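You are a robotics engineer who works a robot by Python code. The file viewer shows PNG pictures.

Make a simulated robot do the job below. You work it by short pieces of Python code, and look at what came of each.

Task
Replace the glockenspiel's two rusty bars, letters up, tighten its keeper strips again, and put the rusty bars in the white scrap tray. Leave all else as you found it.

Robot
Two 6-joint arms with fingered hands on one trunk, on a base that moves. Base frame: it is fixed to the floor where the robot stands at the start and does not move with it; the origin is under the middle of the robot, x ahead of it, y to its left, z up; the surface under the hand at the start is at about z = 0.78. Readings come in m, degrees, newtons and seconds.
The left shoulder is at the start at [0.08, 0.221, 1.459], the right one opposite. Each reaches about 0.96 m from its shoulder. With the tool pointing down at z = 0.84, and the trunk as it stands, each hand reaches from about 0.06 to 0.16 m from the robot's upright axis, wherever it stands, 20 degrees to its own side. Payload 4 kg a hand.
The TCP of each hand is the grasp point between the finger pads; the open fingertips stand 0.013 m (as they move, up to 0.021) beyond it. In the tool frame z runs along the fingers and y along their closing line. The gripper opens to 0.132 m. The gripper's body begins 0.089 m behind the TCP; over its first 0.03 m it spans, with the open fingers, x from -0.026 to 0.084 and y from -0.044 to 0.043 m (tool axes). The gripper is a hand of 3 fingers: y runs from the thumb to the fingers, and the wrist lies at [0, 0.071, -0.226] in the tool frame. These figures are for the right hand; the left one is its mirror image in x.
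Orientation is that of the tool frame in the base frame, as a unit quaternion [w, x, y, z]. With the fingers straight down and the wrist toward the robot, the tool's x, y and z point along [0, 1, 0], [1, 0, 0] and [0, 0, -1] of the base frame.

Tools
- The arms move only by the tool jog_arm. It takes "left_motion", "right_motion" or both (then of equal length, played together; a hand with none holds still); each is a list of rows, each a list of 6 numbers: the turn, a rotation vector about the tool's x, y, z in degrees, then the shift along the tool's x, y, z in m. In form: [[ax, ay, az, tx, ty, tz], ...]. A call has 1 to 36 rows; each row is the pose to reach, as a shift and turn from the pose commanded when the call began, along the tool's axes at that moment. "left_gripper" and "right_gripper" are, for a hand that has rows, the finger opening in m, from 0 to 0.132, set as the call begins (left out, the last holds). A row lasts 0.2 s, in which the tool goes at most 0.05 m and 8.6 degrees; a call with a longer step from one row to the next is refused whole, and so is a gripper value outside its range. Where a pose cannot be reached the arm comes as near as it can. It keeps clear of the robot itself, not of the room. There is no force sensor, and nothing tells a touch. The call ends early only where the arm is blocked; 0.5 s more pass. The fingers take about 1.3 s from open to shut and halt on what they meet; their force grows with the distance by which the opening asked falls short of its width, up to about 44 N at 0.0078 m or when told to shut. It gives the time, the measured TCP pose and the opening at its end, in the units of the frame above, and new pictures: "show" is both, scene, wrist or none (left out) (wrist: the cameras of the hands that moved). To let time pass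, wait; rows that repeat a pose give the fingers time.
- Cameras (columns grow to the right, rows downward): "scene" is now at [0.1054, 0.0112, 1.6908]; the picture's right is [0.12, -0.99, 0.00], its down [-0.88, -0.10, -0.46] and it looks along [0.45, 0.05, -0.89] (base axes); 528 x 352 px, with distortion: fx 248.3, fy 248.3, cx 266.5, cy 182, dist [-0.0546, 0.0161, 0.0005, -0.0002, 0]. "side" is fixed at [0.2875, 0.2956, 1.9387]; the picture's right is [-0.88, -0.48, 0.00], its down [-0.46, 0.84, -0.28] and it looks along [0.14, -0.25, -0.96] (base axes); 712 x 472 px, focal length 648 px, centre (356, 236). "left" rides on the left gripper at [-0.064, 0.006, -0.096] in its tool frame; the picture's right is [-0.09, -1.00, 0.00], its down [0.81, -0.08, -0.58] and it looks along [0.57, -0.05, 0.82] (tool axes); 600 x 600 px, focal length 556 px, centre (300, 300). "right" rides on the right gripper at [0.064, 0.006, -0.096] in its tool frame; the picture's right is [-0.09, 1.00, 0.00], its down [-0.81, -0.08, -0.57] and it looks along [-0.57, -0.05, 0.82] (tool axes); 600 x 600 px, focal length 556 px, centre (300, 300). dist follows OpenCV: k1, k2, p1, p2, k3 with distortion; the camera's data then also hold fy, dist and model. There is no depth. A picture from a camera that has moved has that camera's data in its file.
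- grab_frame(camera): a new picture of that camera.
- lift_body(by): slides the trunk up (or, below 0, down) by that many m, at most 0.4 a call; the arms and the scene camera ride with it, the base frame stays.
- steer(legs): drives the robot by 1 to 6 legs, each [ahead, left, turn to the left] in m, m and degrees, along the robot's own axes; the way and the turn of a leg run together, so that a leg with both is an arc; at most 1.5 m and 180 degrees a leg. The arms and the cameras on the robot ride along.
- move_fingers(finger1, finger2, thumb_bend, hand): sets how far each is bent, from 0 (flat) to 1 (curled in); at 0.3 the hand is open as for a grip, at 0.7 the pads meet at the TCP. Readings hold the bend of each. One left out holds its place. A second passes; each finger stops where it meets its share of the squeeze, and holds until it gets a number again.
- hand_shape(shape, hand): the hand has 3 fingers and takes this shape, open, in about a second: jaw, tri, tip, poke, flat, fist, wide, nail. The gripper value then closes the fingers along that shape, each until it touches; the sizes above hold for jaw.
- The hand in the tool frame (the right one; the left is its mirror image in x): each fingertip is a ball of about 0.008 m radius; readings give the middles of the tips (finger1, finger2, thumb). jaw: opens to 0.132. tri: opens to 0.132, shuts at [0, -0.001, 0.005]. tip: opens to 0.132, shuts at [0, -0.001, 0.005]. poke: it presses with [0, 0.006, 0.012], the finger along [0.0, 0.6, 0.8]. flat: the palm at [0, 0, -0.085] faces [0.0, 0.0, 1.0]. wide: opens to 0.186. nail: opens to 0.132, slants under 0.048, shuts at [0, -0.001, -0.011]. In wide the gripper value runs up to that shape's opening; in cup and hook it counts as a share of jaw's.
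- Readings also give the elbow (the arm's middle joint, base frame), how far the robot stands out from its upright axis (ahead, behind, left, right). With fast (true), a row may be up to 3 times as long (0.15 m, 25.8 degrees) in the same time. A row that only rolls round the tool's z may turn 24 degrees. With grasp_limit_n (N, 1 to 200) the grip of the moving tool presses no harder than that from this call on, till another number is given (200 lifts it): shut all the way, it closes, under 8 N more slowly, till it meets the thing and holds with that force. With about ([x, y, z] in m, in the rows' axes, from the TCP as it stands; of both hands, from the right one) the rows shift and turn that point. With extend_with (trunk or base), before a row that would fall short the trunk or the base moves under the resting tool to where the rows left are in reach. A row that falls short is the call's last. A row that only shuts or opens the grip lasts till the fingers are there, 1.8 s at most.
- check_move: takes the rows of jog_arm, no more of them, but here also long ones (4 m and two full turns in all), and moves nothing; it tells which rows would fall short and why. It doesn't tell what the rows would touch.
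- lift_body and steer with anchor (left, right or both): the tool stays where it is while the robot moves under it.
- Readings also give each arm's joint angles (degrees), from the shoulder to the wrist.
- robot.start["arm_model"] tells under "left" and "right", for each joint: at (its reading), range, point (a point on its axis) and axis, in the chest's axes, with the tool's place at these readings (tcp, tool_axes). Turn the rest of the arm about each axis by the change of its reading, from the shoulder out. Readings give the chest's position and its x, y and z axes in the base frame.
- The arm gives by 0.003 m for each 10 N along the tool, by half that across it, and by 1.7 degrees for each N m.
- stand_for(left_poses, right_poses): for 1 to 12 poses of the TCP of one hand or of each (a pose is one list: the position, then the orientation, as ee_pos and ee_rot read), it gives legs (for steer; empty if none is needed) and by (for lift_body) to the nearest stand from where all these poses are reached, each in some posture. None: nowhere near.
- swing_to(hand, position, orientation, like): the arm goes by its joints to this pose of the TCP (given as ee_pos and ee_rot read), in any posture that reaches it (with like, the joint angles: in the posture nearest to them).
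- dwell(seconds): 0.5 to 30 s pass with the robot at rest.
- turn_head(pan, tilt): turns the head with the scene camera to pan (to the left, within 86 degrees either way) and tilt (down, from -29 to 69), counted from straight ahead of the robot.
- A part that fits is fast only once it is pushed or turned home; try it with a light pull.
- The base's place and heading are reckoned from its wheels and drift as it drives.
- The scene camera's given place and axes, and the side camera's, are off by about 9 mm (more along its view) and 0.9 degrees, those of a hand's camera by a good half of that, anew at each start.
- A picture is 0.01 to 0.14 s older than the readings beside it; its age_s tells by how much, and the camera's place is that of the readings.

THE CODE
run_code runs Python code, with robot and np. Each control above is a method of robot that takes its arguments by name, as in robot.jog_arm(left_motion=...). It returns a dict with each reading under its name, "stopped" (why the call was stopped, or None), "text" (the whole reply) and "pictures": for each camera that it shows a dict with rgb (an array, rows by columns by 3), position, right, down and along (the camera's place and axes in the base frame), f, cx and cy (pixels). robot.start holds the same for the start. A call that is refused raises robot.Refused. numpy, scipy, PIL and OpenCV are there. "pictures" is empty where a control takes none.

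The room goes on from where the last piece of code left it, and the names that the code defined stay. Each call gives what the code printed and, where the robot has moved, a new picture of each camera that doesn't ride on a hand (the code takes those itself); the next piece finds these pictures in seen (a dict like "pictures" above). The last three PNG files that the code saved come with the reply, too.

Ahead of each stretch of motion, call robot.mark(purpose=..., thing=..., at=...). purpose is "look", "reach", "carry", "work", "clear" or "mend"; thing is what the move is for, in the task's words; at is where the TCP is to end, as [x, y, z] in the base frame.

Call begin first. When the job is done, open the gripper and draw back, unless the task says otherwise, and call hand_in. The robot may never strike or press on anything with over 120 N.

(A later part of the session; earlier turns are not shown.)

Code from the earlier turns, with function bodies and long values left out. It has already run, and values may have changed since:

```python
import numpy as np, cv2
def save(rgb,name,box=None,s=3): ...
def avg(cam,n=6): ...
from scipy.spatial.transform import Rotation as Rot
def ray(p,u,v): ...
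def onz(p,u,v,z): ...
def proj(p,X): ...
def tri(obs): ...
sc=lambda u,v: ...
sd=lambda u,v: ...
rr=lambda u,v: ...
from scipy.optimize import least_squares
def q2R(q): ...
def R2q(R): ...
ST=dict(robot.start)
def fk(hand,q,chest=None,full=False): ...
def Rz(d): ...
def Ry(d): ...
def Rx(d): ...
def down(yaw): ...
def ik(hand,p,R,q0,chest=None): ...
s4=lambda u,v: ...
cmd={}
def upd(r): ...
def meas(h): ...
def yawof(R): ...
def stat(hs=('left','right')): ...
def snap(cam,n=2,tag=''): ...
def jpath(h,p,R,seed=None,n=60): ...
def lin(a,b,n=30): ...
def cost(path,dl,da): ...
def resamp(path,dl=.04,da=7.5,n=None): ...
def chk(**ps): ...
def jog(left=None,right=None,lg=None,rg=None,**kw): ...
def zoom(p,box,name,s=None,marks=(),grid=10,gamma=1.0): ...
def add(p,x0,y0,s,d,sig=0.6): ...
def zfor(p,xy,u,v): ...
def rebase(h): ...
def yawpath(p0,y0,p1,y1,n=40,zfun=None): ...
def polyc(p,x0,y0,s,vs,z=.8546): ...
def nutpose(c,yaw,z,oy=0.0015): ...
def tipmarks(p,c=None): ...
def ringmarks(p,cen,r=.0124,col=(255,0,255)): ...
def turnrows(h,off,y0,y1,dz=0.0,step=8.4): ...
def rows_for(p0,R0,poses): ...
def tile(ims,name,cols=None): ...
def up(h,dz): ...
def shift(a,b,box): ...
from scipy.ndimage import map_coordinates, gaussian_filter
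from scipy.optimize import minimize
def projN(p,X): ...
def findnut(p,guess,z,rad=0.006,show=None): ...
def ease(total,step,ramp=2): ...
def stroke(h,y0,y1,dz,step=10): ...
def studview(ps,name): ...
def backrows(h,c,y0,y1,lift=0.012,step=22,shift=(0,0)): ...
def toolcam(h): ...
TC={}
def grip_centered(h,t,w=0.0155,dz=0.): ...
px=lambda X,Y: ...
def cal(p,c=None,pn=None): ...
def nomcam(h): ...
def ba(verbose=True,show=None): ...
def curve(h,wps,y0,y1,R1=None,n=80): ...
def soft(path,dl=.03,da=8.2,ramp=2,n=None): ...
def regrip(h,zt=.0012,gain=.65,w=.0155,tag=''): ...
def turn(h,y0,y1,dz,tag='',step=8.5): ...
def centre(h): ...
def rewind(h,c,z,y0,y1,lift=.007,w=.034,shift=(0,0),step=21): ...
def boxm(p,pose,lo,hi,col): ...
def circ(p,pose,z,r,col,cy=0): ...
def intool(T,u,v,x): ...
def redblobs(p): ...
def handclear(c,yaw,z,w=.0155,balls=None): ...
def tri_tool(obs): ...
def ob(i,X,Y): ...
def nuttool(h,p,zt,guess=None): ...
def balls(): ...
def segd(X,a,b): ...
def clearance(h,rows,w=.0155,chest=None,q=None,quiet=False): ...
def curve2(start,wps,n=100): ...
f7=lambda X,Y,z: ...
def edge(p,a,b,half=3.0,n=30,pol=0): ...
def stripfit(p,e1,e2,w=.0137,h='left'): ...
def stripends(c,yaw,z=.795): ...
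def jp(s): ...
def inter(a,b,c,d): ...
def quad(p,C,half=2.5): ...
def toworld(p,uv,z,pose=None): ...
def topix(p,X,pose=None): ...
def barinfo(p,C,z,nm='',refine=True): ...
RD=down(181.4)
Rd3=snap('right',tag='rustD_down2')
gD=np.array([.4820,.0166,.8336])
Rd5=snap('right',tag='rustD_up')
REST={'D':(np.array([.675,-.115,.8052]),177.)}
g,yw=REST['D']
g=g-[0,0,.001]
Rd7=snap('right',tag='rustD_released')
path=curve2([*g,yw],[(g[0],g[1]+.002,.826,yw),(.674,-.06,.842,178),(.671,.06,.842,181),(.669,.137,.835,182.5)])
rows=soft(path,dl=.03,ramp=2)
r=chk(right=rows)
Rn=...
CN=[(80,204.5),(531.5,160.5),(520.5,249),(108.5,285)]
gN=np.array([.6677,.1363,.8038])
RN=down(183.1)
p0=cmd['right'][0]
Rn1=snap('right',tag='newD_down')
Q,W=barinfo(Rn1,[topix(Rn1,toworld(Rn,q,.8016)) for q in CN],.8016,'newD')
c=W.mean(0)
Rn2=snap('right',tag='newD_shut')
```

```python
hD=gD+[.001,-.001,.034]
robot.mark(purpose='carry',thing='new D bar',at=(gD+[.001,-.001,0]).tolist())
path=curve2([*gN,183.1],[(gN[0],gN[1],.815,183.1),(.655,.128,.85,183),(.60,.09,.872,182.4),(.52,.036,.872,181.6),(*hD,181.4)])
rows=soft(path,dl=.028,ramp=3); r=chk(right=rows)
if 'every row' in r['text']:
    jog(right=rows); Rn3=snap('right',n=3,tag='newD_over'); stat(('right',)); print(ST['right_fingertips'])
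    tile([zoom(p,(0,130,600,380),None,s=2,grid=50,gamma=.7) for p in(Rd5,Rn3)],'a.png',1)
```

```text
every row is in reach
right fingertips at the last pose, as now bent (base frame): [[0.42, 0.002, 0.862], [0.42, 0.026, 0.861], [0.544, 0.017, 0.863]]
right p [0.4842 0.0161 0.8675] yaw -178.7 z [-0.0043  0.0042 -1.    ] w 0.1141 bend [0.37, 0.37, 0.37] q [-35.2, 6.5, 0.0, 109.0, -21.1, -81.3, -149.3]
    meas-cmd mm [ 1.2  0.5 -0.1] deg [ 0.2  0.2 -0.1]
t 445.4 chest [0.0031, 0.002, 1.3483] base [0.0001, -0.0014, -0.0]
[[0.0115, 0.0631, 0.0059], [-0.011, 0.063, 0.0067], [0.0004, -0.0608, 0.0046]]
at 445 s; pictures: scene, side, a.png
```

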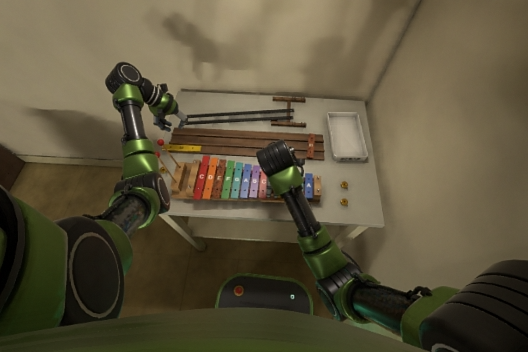

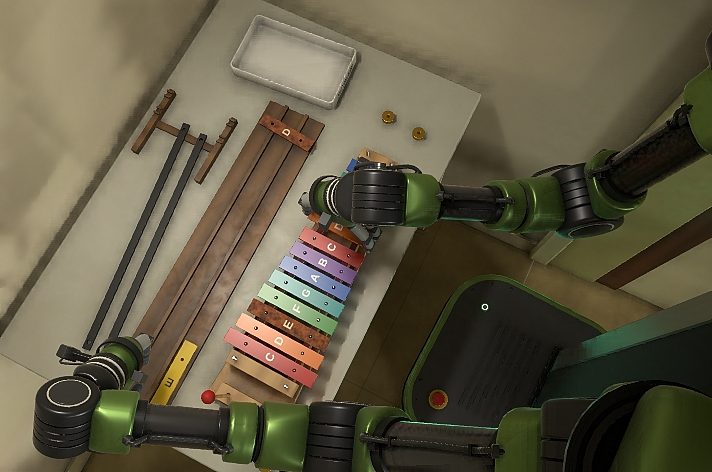

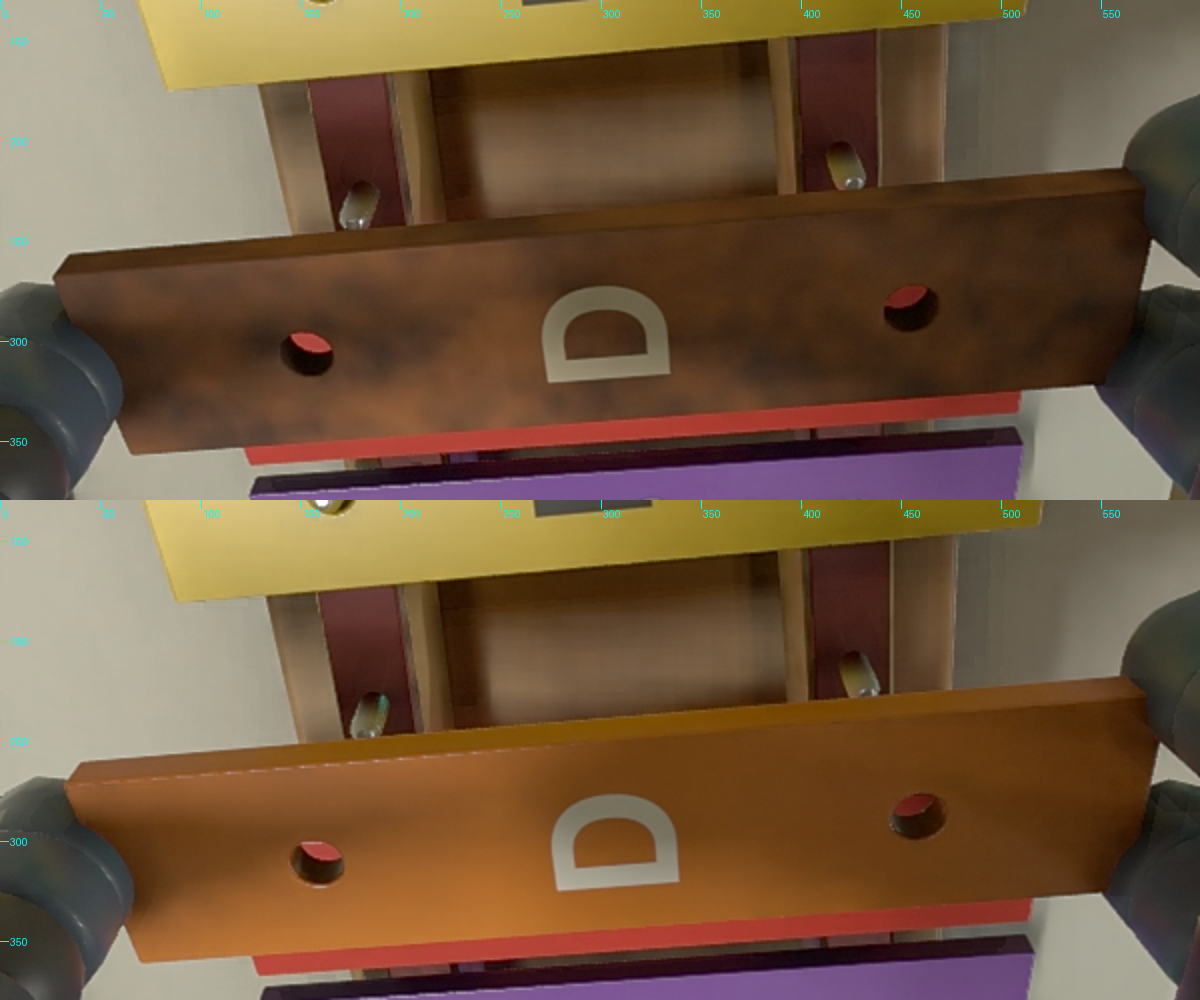

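```python
def holefit(p,uv,zt,r=.00285):
    """top rim of a hole in a bar held level in the hand; returns pixel of its centre"""
    c=TC[p['cam']]; I=gaussian_filter(p['rgb'].astype(float),(.6,.6,0)); k=np.linspace(0,2*np.pi,60,endpoint=False); U=np.c_[np.cos(k),np.sin(k),0*k]
    X0=onz(c,*uv,zt)
    def f(d):
        X=X0+np.r_[d[:2]*1e-3,0]; rr=r+d[2]*1e-3
        a=projN(c,X+U*(rr-.00025)); b=projN(c,X+U*(rr+.00025))
        A=np.stack([map_coordinates(I[...,i],a.T[::-1],order=1) for i in range(3)],1);B=np.stack([map_coordinates(I[...,i],b.T[::-1],order=1) for i in range(3)],1)
        return -np.sqrt(np.linalg.norm(A-B,axis=1)).mean()
    s=minimize(f,[0,0,0],method='Nelder-Mead',options=dict(initial_simplex=np.r_[np.zeros((1,3)),np.eye(3)*.2],xatol=.005,fatol=1e-4))
    return proj(c,X0+np.r_[s.x[:2]*1e-3,0]),r+s.x[2]*1e-3
def pair(p,uvs,L):
    """two points at one tool depth, L apart -> tool frame"""
    c=TC[p['cam']]; z=.005
    for _ in range(20):
        A,B=[onz(c,*uv,z) for uv in uvs]; z=c['position'][2]+(z-c['position'][2])*L/np.linalg.norm(A-B)
    return np.array([A,B])
H5=[holefit(Rd5,uv,.0023) for uv in((153,306.7),(455,283.5))]; H3=[holefit(Rn3,uv,.0023) for uv in((158.5,311),(458.5,287.5))]
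print(H5,H3)
tile([zoom(p,b,None,s=10,grid=10,gamma=.7) for p in(Rd5,Rn3) for b in((160,210,210,260),(405,190,455,240))],'a.png',2)
for nm,p,H in(('old',Rd5,H5),('new',Rn3,H3)): print(nm,np.round(pair(p,[h[0] for h in H],.0657)*1000,2))
```

```text
[(array([153.1195, 306.9362]), np.float64(0.0029332792723633003)), (array([455.282, 284.084]), np.float64(0.002944648176089421))] [(array([158.3021, 311.0713]), np.float64(0.002996601187086933)), (array([459.378 , 287.7198]), np.float64(0.0029880855547772334))]
old [[ -0.38 -33.09   1.86]
 [ -0.4   32.61   1.86]]
new [[ -1.52 -32.18   1.76]
 [ -1.35  33.52   1.76]]
at 445 s; pictures: a.png
```

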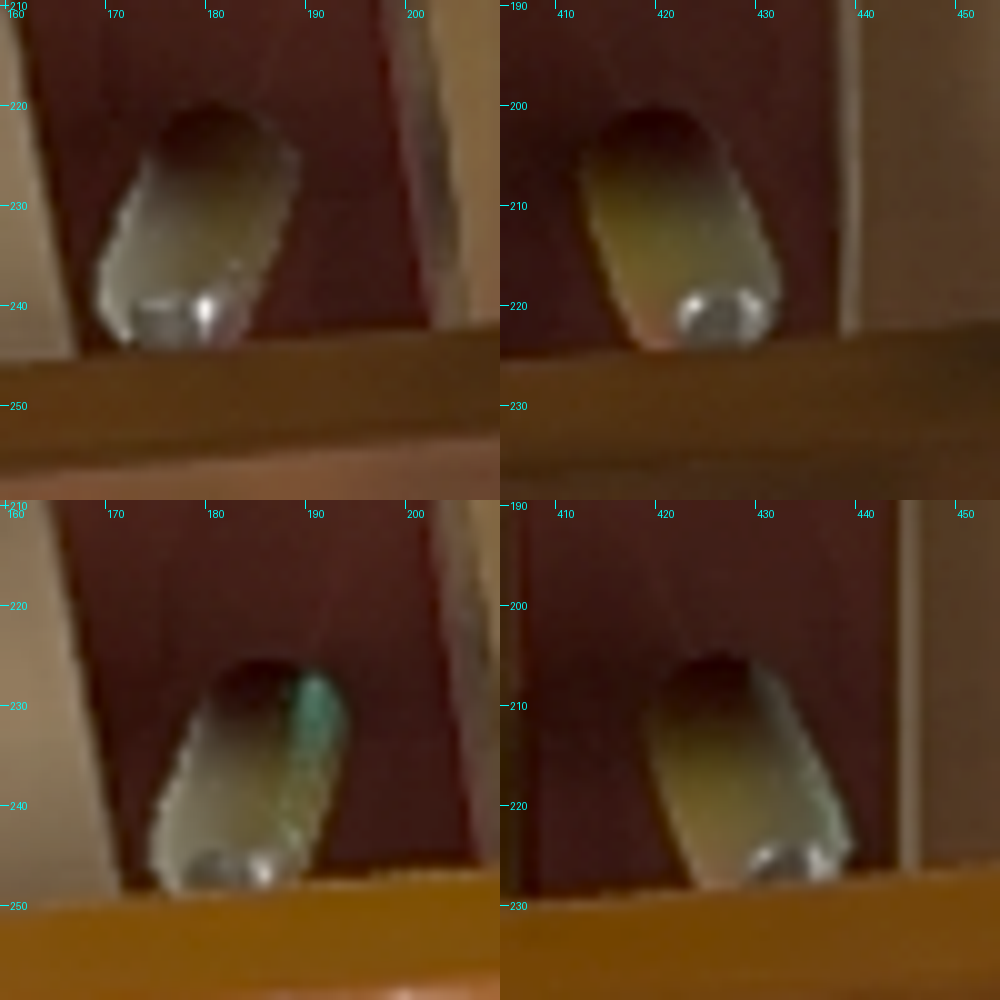

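```python
for nm,p,uvs in(('old',Rd5,((176.6,242),(426.3,221.6))),('new',Rn3,((181.8,247.3),(433.2,226.8)))): print(nm,np.round(pair(p,uvs,.0657)*1000,2))
print('seated tips',np.round(pair(Rd3,((149,323.5),(459,302.5)),.0657)*1000,2), 'holes',np.round(pair(Rd3,[holefit(Rd3,uv,.002)[0] for uv in((153.5,314.5),(456,291.5))],.0657)*1000,2))
```

```text
old [[ -0.99 -33.61  32.24]
 [ -1.01  32.09  32.24]]
new [[ -1.83 -32.11  30.65]
 [ -1.83  33.59  30.65]]
seated tips [[ -1.46 -33.25  -2.7 ]
 [ -1.98  32.45  -2.7 ]] holes [[ -1.49 -33.1    1.15]
 [ -1.61  32.6    1.15]]
at 445 s; pictures: none, as the robot has not moved
```

```python
sD=gD+[.001,-.0005,0]
jog(right=[(sD+[0,0,d],RD) for d in(.029,.021,.014,.010,.007)])
Rn4=snap('right',tag='newD_enter'); stat(('right',)); print(ST['right_fingertips'])
zoom(Rn4,(0,130,600,430),'a.png',s=2,grid=50,gamma=.7)
tile([zoom(Rn4,b,None,s=10,grid=10,gamma=.6) for b in((133,286,183,336),(434,262,484,312))],'b.png',2)
```

```text
right p [0.4836 0.0155 0.8418] yaw -178.7 z [-0.0043  0.0042 -1.    ] w 0.1141 bend [0.37, 0.37, 0.37] q [-35.2, 5.4, 0.0, 105.9, -21.4, -77.4, -147.8]
    meas-cmd mm [ 0.6 -0.6  1.2] deg [ 0.2  0.2 -0.1]
t 446.8 chest [0.0031, 0.002, 1.3483] base [0.0001, -0.0014, -0.0]
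[[0.0115, 0.0631, 0.0059], [-0.011, 0.063, 0.0067], [0.0004, -0.0608, 0.0046]]
at 447 s; pictures: scene, side, a.png, b.png
```

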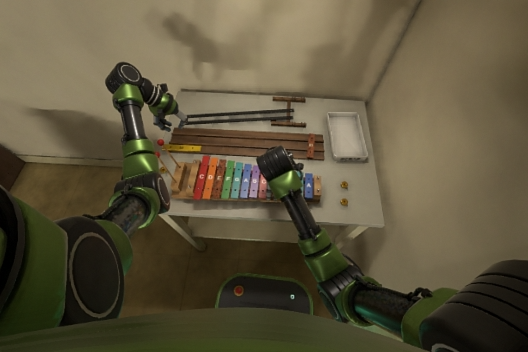

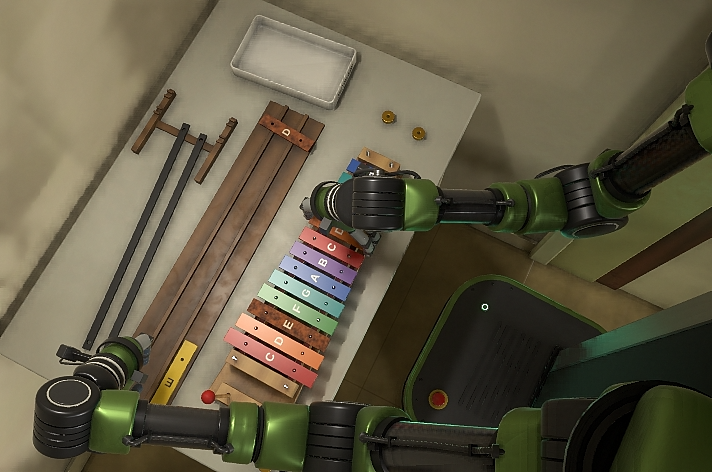

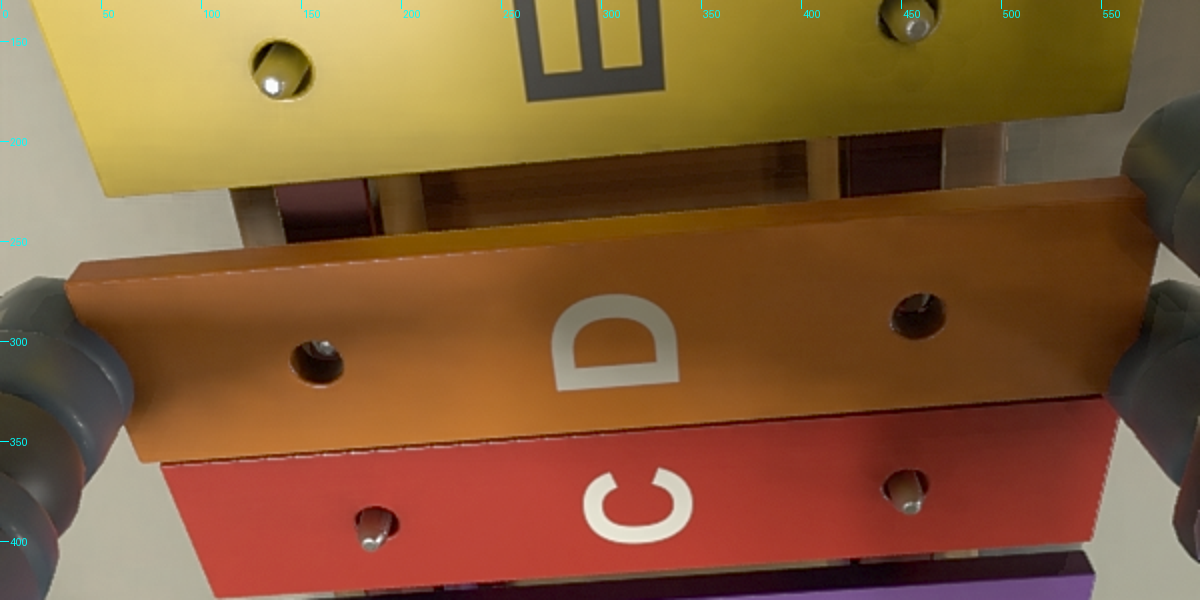

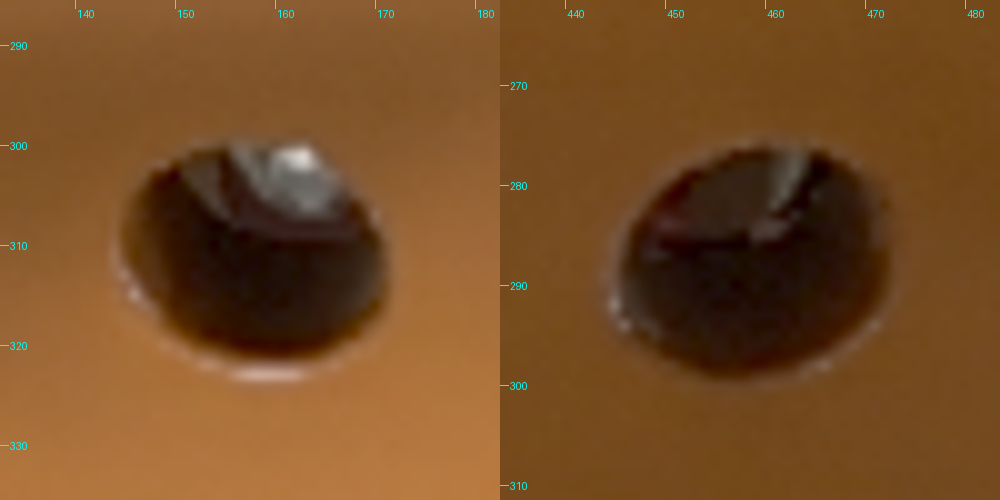

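```python
print(np.round(onz(TC['right'],162,302.5,.0052)*1000,2))
jog(right=[(sD+[0,0,d],RD) for d in(.005,.003,.001,-.0003)])
Rn5=snap('right',tag='newD_seated'); stat(('right',)); print(ST['right_fingertips'])
zoom(Rn5,(0,130,600,430),'a.png',s=2,grid=50,gamma=.7)
```

```text
[ -1.65 -32.1    5.2 ]
right p [0.4826 0.0174 0.8337] yaw -178.7 z [-0.0043  0.0042 -1.    ] w 0.1141 bend [0.37, 0.37, 0.37] q [-35.2, 5.0, 0.0, 105.1, -21.5, -76.3, -147.3]
    meas-cmd mm [-0.4  1.3  0.4] deg [ 0.2  0.2 -0.1]
t 448.0 chest [0.003, 0.0021, 1.3483] base [0.0001, -0.0014, -0.0]
[[0.0115, 0.0631, 0.0059], [-0.011, 0.063, 0.0067], [0.0004, -0.0608, 0.0046]]
at 448 s; pictures: scene, side, a.png
```

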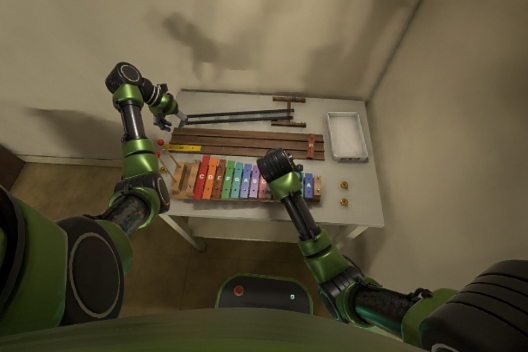

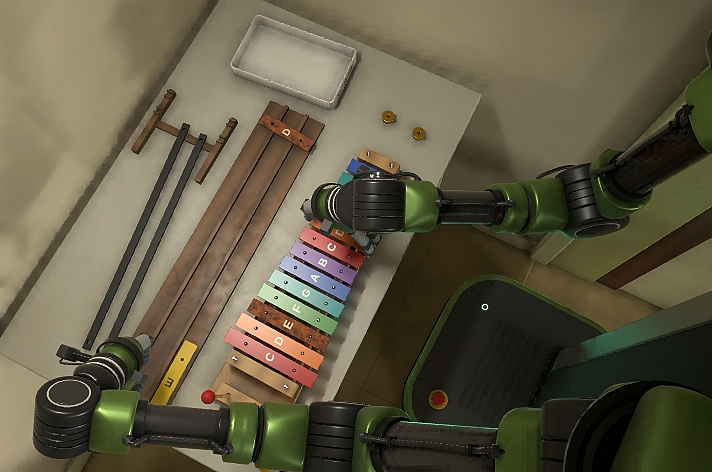

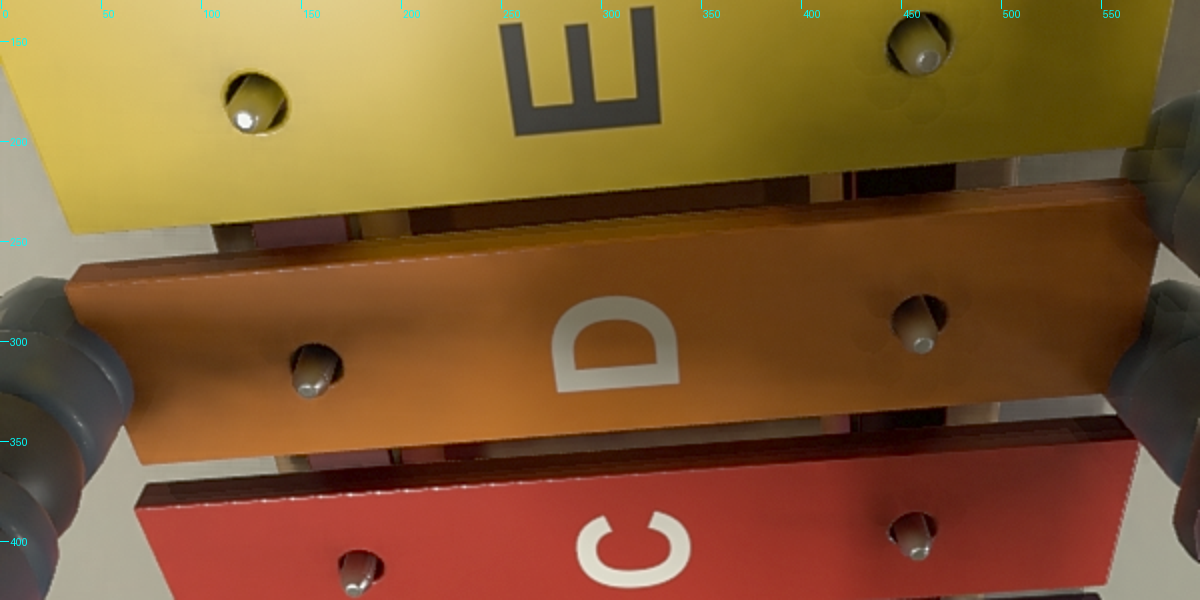

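```python
hE=np.array([.4772,.2060,.862])
path=curve2([*cmd['right'][0],181.4],[(.483,.018,.853,181.4),(.481,.07,.872,181.3),(.478,.17,.872,181.2),(*hE,181.2)])
rows=soft(path,dl=.028,ramp=2)
JL=fk('left',np.array(ST['left_joint angles']),None,True)[2]; q,e=ik('right',hE,down(181.2),np.array(ST['right_joint angles'])); JR=fk('right',q,None,True)[2]
print(np.round(JL[3],3),np.round(JL[5],3),np.round(JR[5],3),segd(np.array([JR[5]]),JL[3],JL[5]),segd(np.array([JR[5]]),JL[1],JL[3]))
r=chk(right=rows)
if 'every row' in r['text']:
    robot.mark(purpose='clear',thing='new D bar',at=[.483,.018,.853])
    r=upd(robot.hand_shape(shape='wide',hand='right')); print(r['right_fingertips'],r['right_grip_width'])
    Rn6=snap('right',tag='newD_released')
    robot.mark(purpose='reach',thing='rusty E bar',at=[.4772,.206,.828])
    jog(right=rows,rg=.17); Re=snap('right',tag='rustE_hover'); stat(); print(ST['right_fingertips'])
    zoom(Re,(0,0,600,600),'a.png',s=2,grid=50,gamma=.7); zoom(Rn6,(0,130,600,430),'b.png',s=2,grid=50,gamma=.7)
```

```text
[0.293 0.316 1.055] [0.602 0.453 1.118] [0.406 0.205 1.088] [0.1492] [0.1622]
every row is in reach
right fingertips at the last pose, as now bent (base frame): [[0.415, 0.193, 0.856], [0.414, 0.217, 0.855], [0.538, 0.208, 0.857]]
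[[0.0127, 0.0991, -0.0107], [-0.0125, 0.0986, -0.0094], [0.0002, -0.1007, -0.0126]] 0.1837
left p [0.6387 0.392  0.8899] yaw 97.7 z [ 0.0963  0.0265 -0.995 ] w 0.0262 bend [0.62, 0.62, 0.62] q [23.8, 32.8, 0.0, 74.1, 41.5, -108.7, 84.9]
    meas-cmd mm [-1.7  1.6  1.5] deg [ 0.2  0.1 -0.1]
right p [0.4774 0.2072 0.8622] yaw -178.7 z [-0.0043  0.0014 -1.    ] w 0.171 bend [0.12, 0.13, 0.31] q [-52.6, 25.4, 0.0, 81.3, -30.5, -80.5, -130.6]
    meas-cmd mm [0.2 1.2 0.2] deg [0.1 0.2 0.1]
t 451.4 chest [0.0037, 0.0029, 1.3491] base [0.0001, -0.0014, -0.0]
[[0.0123, 0.0937, -0.0067], [-0.0118, 0.0918, -0.0066], [0.0008, -0.0933, -0.0075]]
at 451 s; pictures: scene, side, a.png, b.png
```

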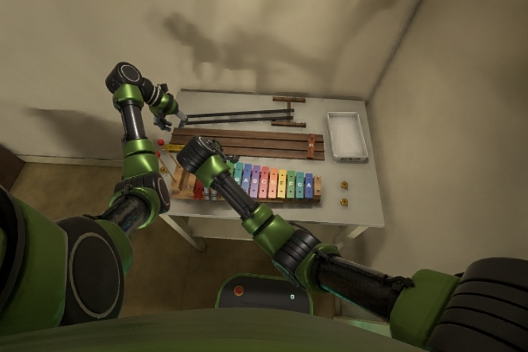

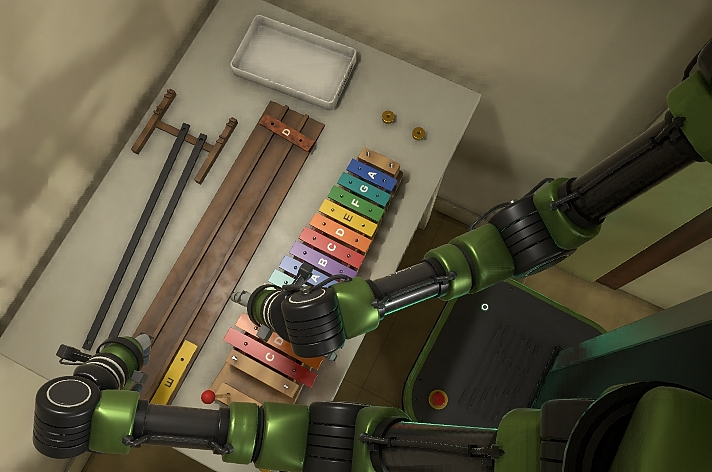

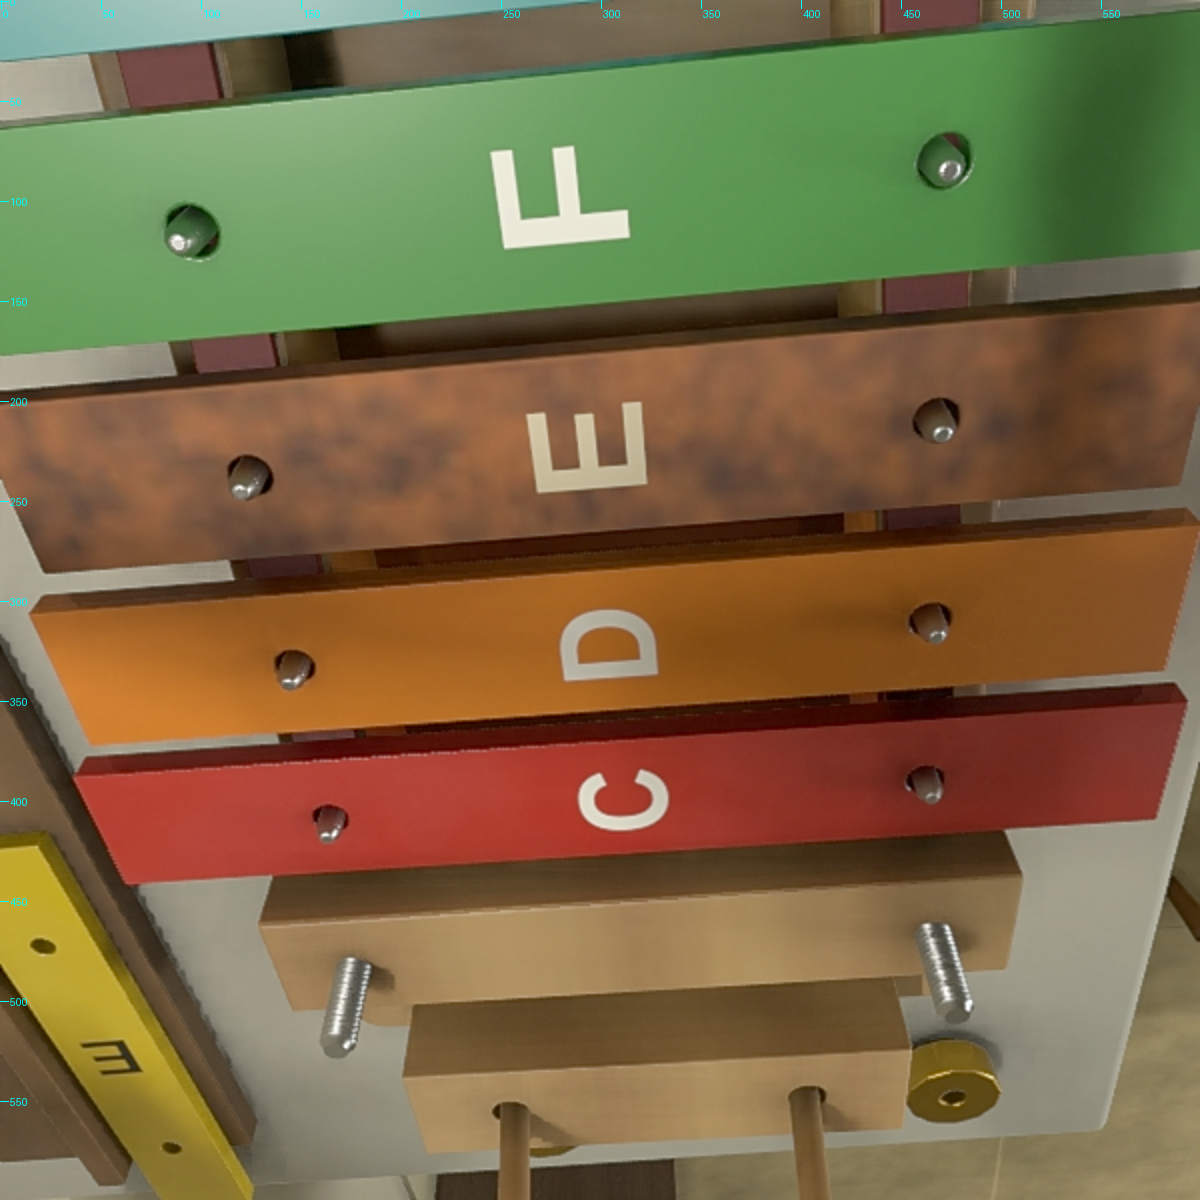

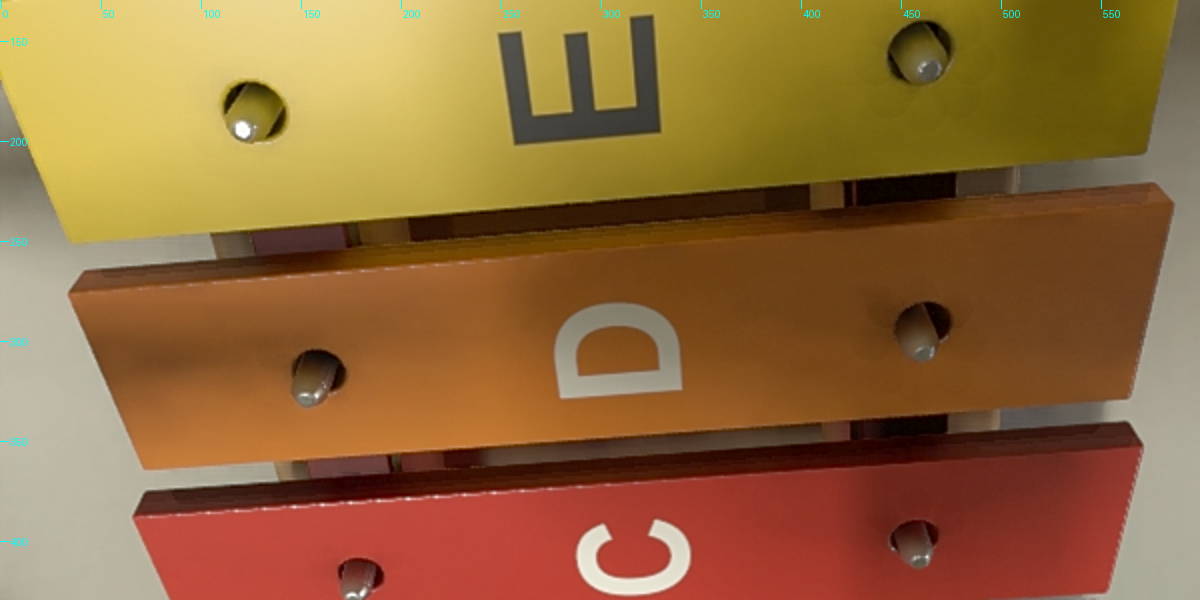

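```python
HE=[holefit(Re,uv,.862-.8313)[0] for uv in((124.5,238),(468.5,209.5))]; WE=np.array([toworld(Re,uv,.8313) for uv in HE]); d=WE[1]-WE[0]
print(np.round(WE,4),WE.mean(0),np.linalg.norm(d),np.degrees(np.arctan2(d[1],d[0])))
cE=[toworld(Re,uv,.8313) for uv in((22.5,286.5),(590.5,242))]; print(np.round(cE,4),np.linalg.norm(cE[0]-cE[1]))
barinfo(Re,[(14.5,306),(600.5,262.5),(583,334.5),(45,372.5)],.8313,'D1',False)
barinfo(Re,[(37,388),(593,350),(578,409.5),(63,442)],.8313,'C1')
zoom(Re,(0,370,200,600),'a.png',s=4,grid=20,gamma=.7)
print('studs',[np.round(toworld(Re,uv,.8535),4) for uv in((168,523),(478.5,505))])
```

```text
[[0.5235 0.2045 0.8313]
 [0.4352 0.2028 0.8313]] [0.4793 0.2036 0.8313] 0.0883868537524403 -178.89591136621644
[[0.5556 0.2177 0.8313]
 [0.4022 0.2146 0.8313]] 0.15346671114719276
D1 centre [0.4789 0.2351 0.8313] len [0.1622 0.1628] wid [0.0254 0.0248] az -178.88 None
C1 centre [0.4788 0.2667 0.8313] len [0.1725 0.1727] wid [0.0256 0.0252] az -178.92 [0.17, 0.09, 0.12, 0.09]
studs [array([0.5271, 0.297 , 0.8535]), array([0.4281, 0.2944, 0.8535])]
at 451 s; pictures: a.png
```

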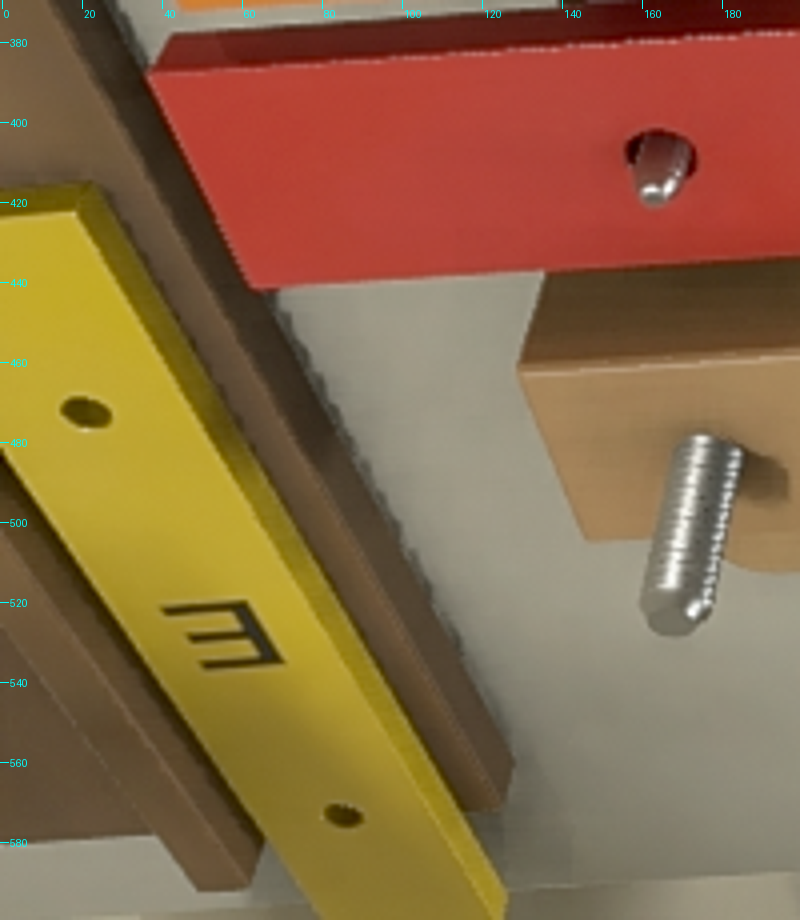

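```python
gE=np.array([.4790,.2018,.8258]); RE=down(181.1)
robot.mark(purpose='reach',thing='rusty E bar',at=gE.tolist())
p0=cmd['right'][0]
jog(right=[(p0+(gE-p0)*np.array([a,a,b]),RE) for a,b in((.5,.2),(.9,.5),(1,.78),(1,.94),(1,1))],rg=.166)
Re1=snap('right',tag='rustE_down'); print(ST['right_fingertips'],ST['right_grip_width'])
HE1=[holefit(Re1,topix(Re1,w),gE[2]-.8313)[0] for w in WE]; WE1=np.array([toworld(Re1,uv,.8313) for uv in HE1]); print(np.round(WE1,4),WE1.mean(0),np.linalg.norm(WE1[0]-WE1[1]))
assert np.linalg.norm(WE1.mean(0)-WE.mean(0))<.0013
jog(right=[(gE,RE)]*4,rg=.146)
Re2=snap('right',tag='rustE_shut'); S24=snap('side'); stat(('right',)); print(ST['right_fingertips'])
zoom(Re2,(0,100,600,500),'a.png',s=2,grid=50,gamma=.7); zoom(S24,(220,270,360,380),'b.png',s=7,grid=20,gamma=.7)
```

```text
[[0.0119, 0.0905, -0.006], [-0.012, 0.0908, -0.0067], [0.0, -0.091, -0.0064]] 0.1676
[[0.5225 0.2055 0.8313]
 [0.4344 0.203  0.8313]] [0.4784 0.2043 0.8313] 0.08815827724858895
right p [0.4809 0.2035 0.8283] yaw -178.7 z [ 0.0014  0.0014 -1.    ] w 0.1576 bend [0.22, 0.22, 0.32] q [-52.1, 24.3, 0.0, 77.3, -30.9, -75.5, -128.3]
    meas-cmd mm [1.9 1.7 2.5] deg [ 0.1 -0.1  0.2]
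t 454.4 chest [0.0032, 0.0024, 1.3491] base [0.0001, -0.0014, -0.0]
[[0.0124, 0.0833, -0.0011], [-0.0125, 0.0831, -0.0017], [-0.0006, -0.0817, -0.0015]]
at 454 s; pictures: scene, side, a.png, b.png
```

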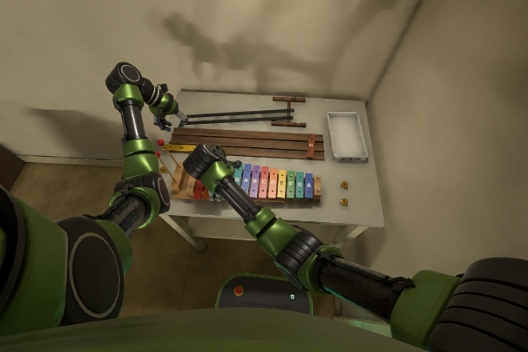

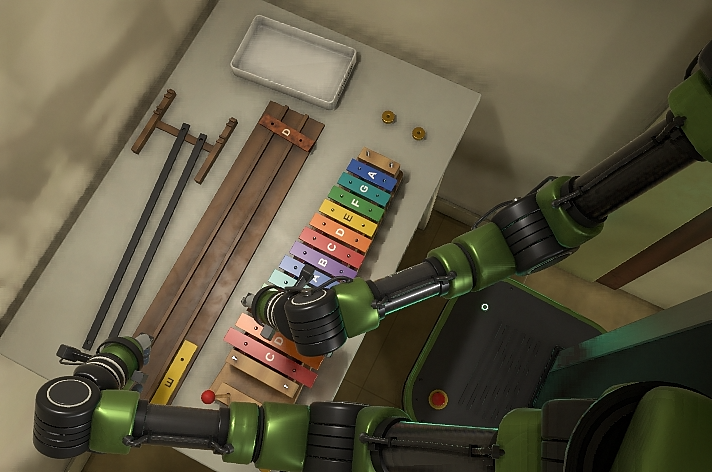

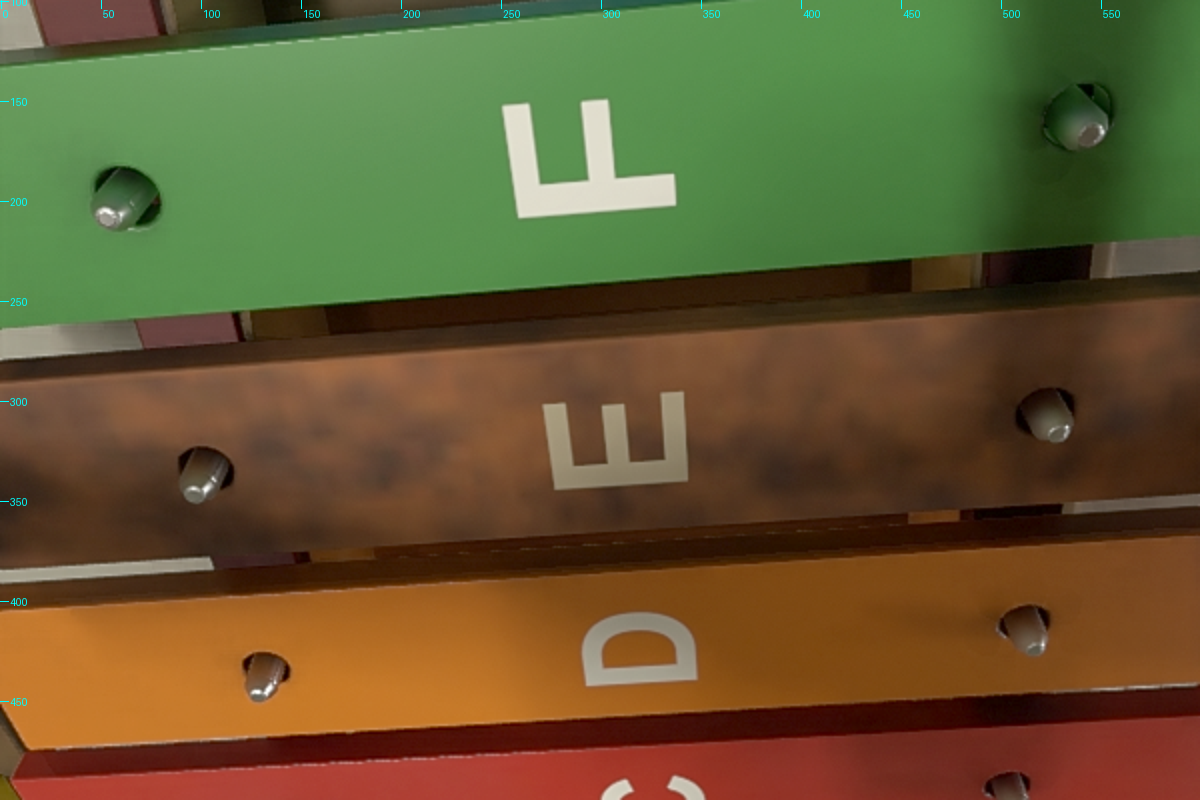

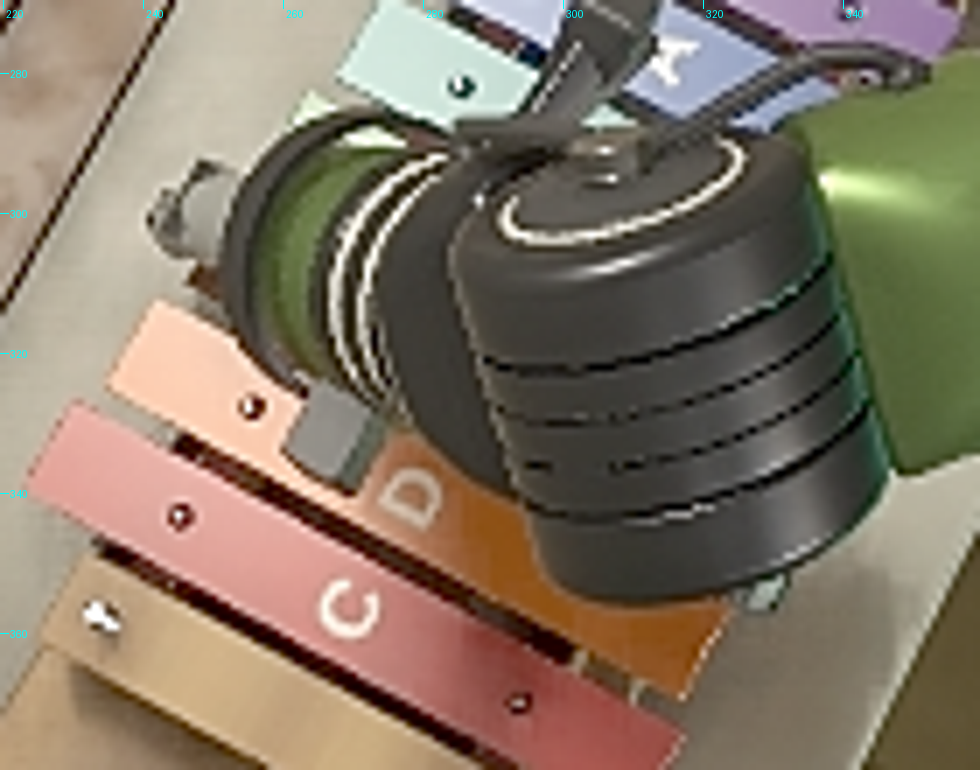

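```python
REST['E']=(np.array([.671,-.055,.7985]),179.)
robot.mark(purpose='carry',thing='rusty E bar',at=REST['E'][0].tolist())
jog(right=[(gE+[0,0,d],RE) for d in(.003,.006,.010,.016,.025,.033,.038)])
Re3=snap('right',n=3,tag='rustE_up'); stat(('right',)); print(ST['right_fingertips'])
zoom(Re3,(0,0,600,600),'a.png',s=2,grid=50,gamma=.7)
```

```text
right p [0.4804 0.2026 0.8648] yaw -179.0 z [ 0. -0. -1.] w 0.143 bend [0.22, 0.23, 0.3] q [-52.2, 25.3, 0.0, 82.0, -30.5, -80.9, -131.0]
    meas-cmd mm [1.4 0.8 1. ] deg [ 0.   0.  -0.1]
t 456.6 chest [0.0038, 0.0027, 1.3491] base [0.0003, -0.0014, -0.0]
[[0.012, 0.0822, 0.0006], [-0.0119, 0.0821, 0.0008], [0.0, -0.0821, -0.0003]]
at 457 s; pictures: scene, side, a.png
```

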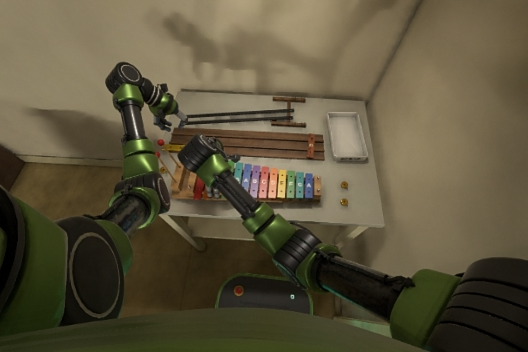

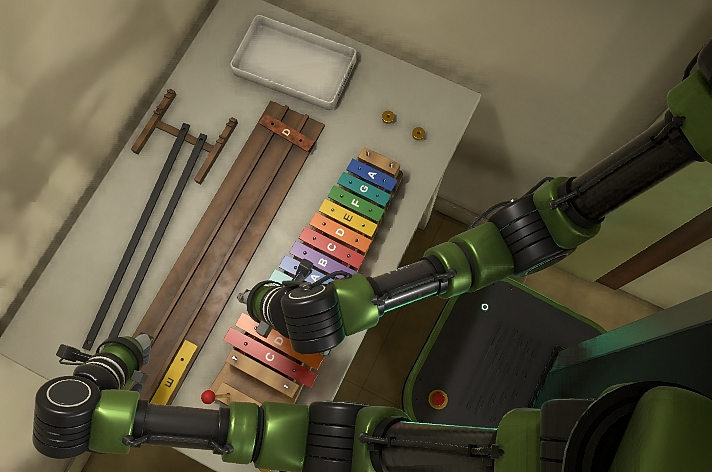

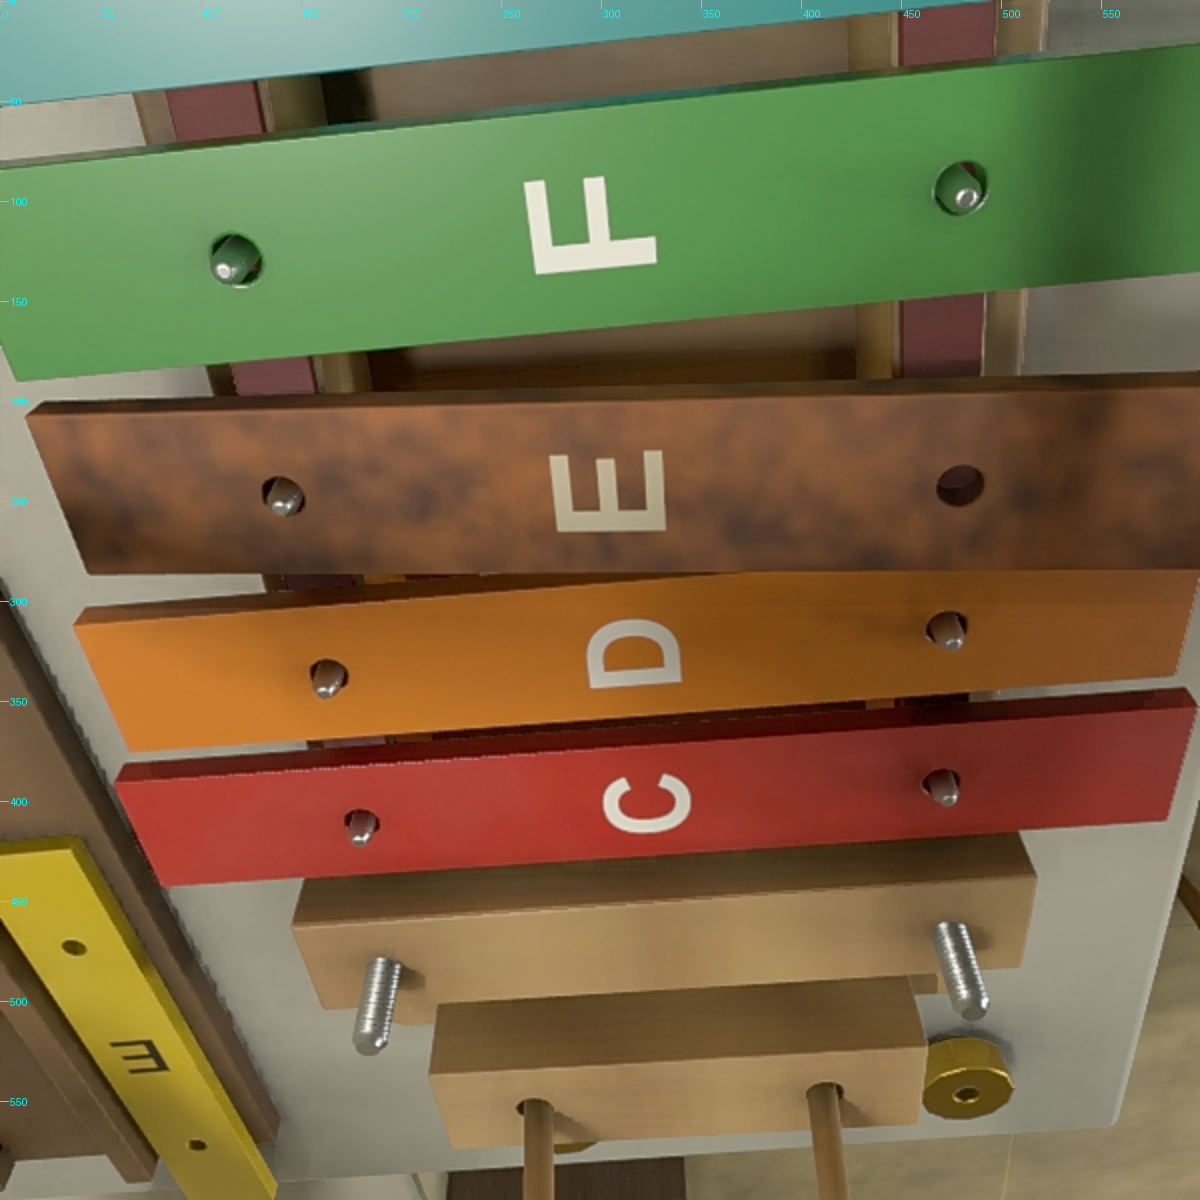

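```python
def circlefit(p,X0,n,r=.00295):
    c=TC[p['cam']]; I=gaussian_filter(p['rgb'].astype(float),(.6,.6,0)); k=np.linspace(0,2*np.pi,60,endpoint=False)
zoom(Re3,(0,160,600,330),'a.png',s=3,grid=20,gamma=.6)
e1=edge(Re3,(40,207.5),(590,193),half=3); e2=edge(Re3,(60,287),(340,286),half=3); e2b=edge(Re3,(380,286),(590,285),half=3); e3=edge(Re3,(17,216),(42,281),half=3)
print(e1,e2,e2b,e3)
h1=holefit(Re3,(141.5,248),.032); h2=holefit(Re3,(480,242),.024); print(h1,h2)
def barpose(x):
    return x[:3],Rot.from_euler('ZYX',x[3:],degrees=True).as_matrix()
def linedist(P,A,B):
    d=(B-A)/np.linalg.norm(B-A); return d[0]*(P[1]-A[1])-d[1]*(P[0]-A[0])
LE,WB,HE_=.1533,.0251,.0882
def res(x):
    c,R=barpose(x); f=lambda a,b:topix(Re3,c+R@[a,b,0]); r=[]
    r+=list(f(HE_/2,0)-h1[0])+list(f(-HE_/2,0)-h2[0])
    for e,s in((e1,-1),(e2,1),(e2b,1)):
        A,B=f(LE/2,s*WB/2),f(-LE/2,s*WB/2); r+=[linedist(e[0],A,B),linedist(e[1],A,B)]
    A,B=f(LE/2,WB/2),f(LE/2,-WB/2); r+=[linedist(e3[0],A,B),linedist(e3[1],A,B)]
    return np.array(r)
s=least_squares(res,[.479,.204,.835,0,5,0],x_scale=[.001]*3+[1]*3); print(np.round(s.x,4),np.round(s.fun,1))
c,R=barpose(s.x); print([np.round(c+R@[a,0,0],4) for a in(LE/2,HE_/2,-HE_/2,-LE/2)])
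print('neighbour pins',[np.round(toworld(Re3,uv,.8313),4) for uv in((118.5,129.5),(480,93),(164.5,338.5),(473,314.5))])
RUSTE=(c,R)
```

```text
(array([ 39.9773, 206.6386]), array([590.0082, 193.3113]), 0.08235493331500358, 25) (array([ 59.9991, 286.7375]), array([340.0006, 286.1748]), 0.09389741825427933, 21) (array([379.9975, 285.4649]), array([589.9965, 284.2737]), 0.10532977243947628, 30) (array([ 15.1696, 216.704 ]), array([ 41.2356, 281.294 ]), 0.04955859094199901, 30)
(array([141.217 , 247.7472]), np.float64(0.0029602745643987614)) (array([479.8002, 242.5283]), np.float64(0.002964732182985358))
[0.4789 0.2049 0.8351 0.0385 5.7942 0.6212] [-0.2 -0.2  0.1  0.2 -0.1 -0.  -0.3  0.5  0.  -0.1 -0.2  0.1]
[array([0.5551, 0.2049, 0.8274]), array([0.5227, 0.2049, 0.8306]), array([0.435 , 0.2048, 0.8396]), array([0.4026, 0.2048, 0.8428])]
neighbour pins [array([0.5202, 0.1729, 0.8313]), array([0.4366, 0.1707, 0.8313]), array([0.5229, 0.2358, 0.8313]), array([0.4316, 0.2335, 0.8313])]
at 457 s; pictures: a.png
```

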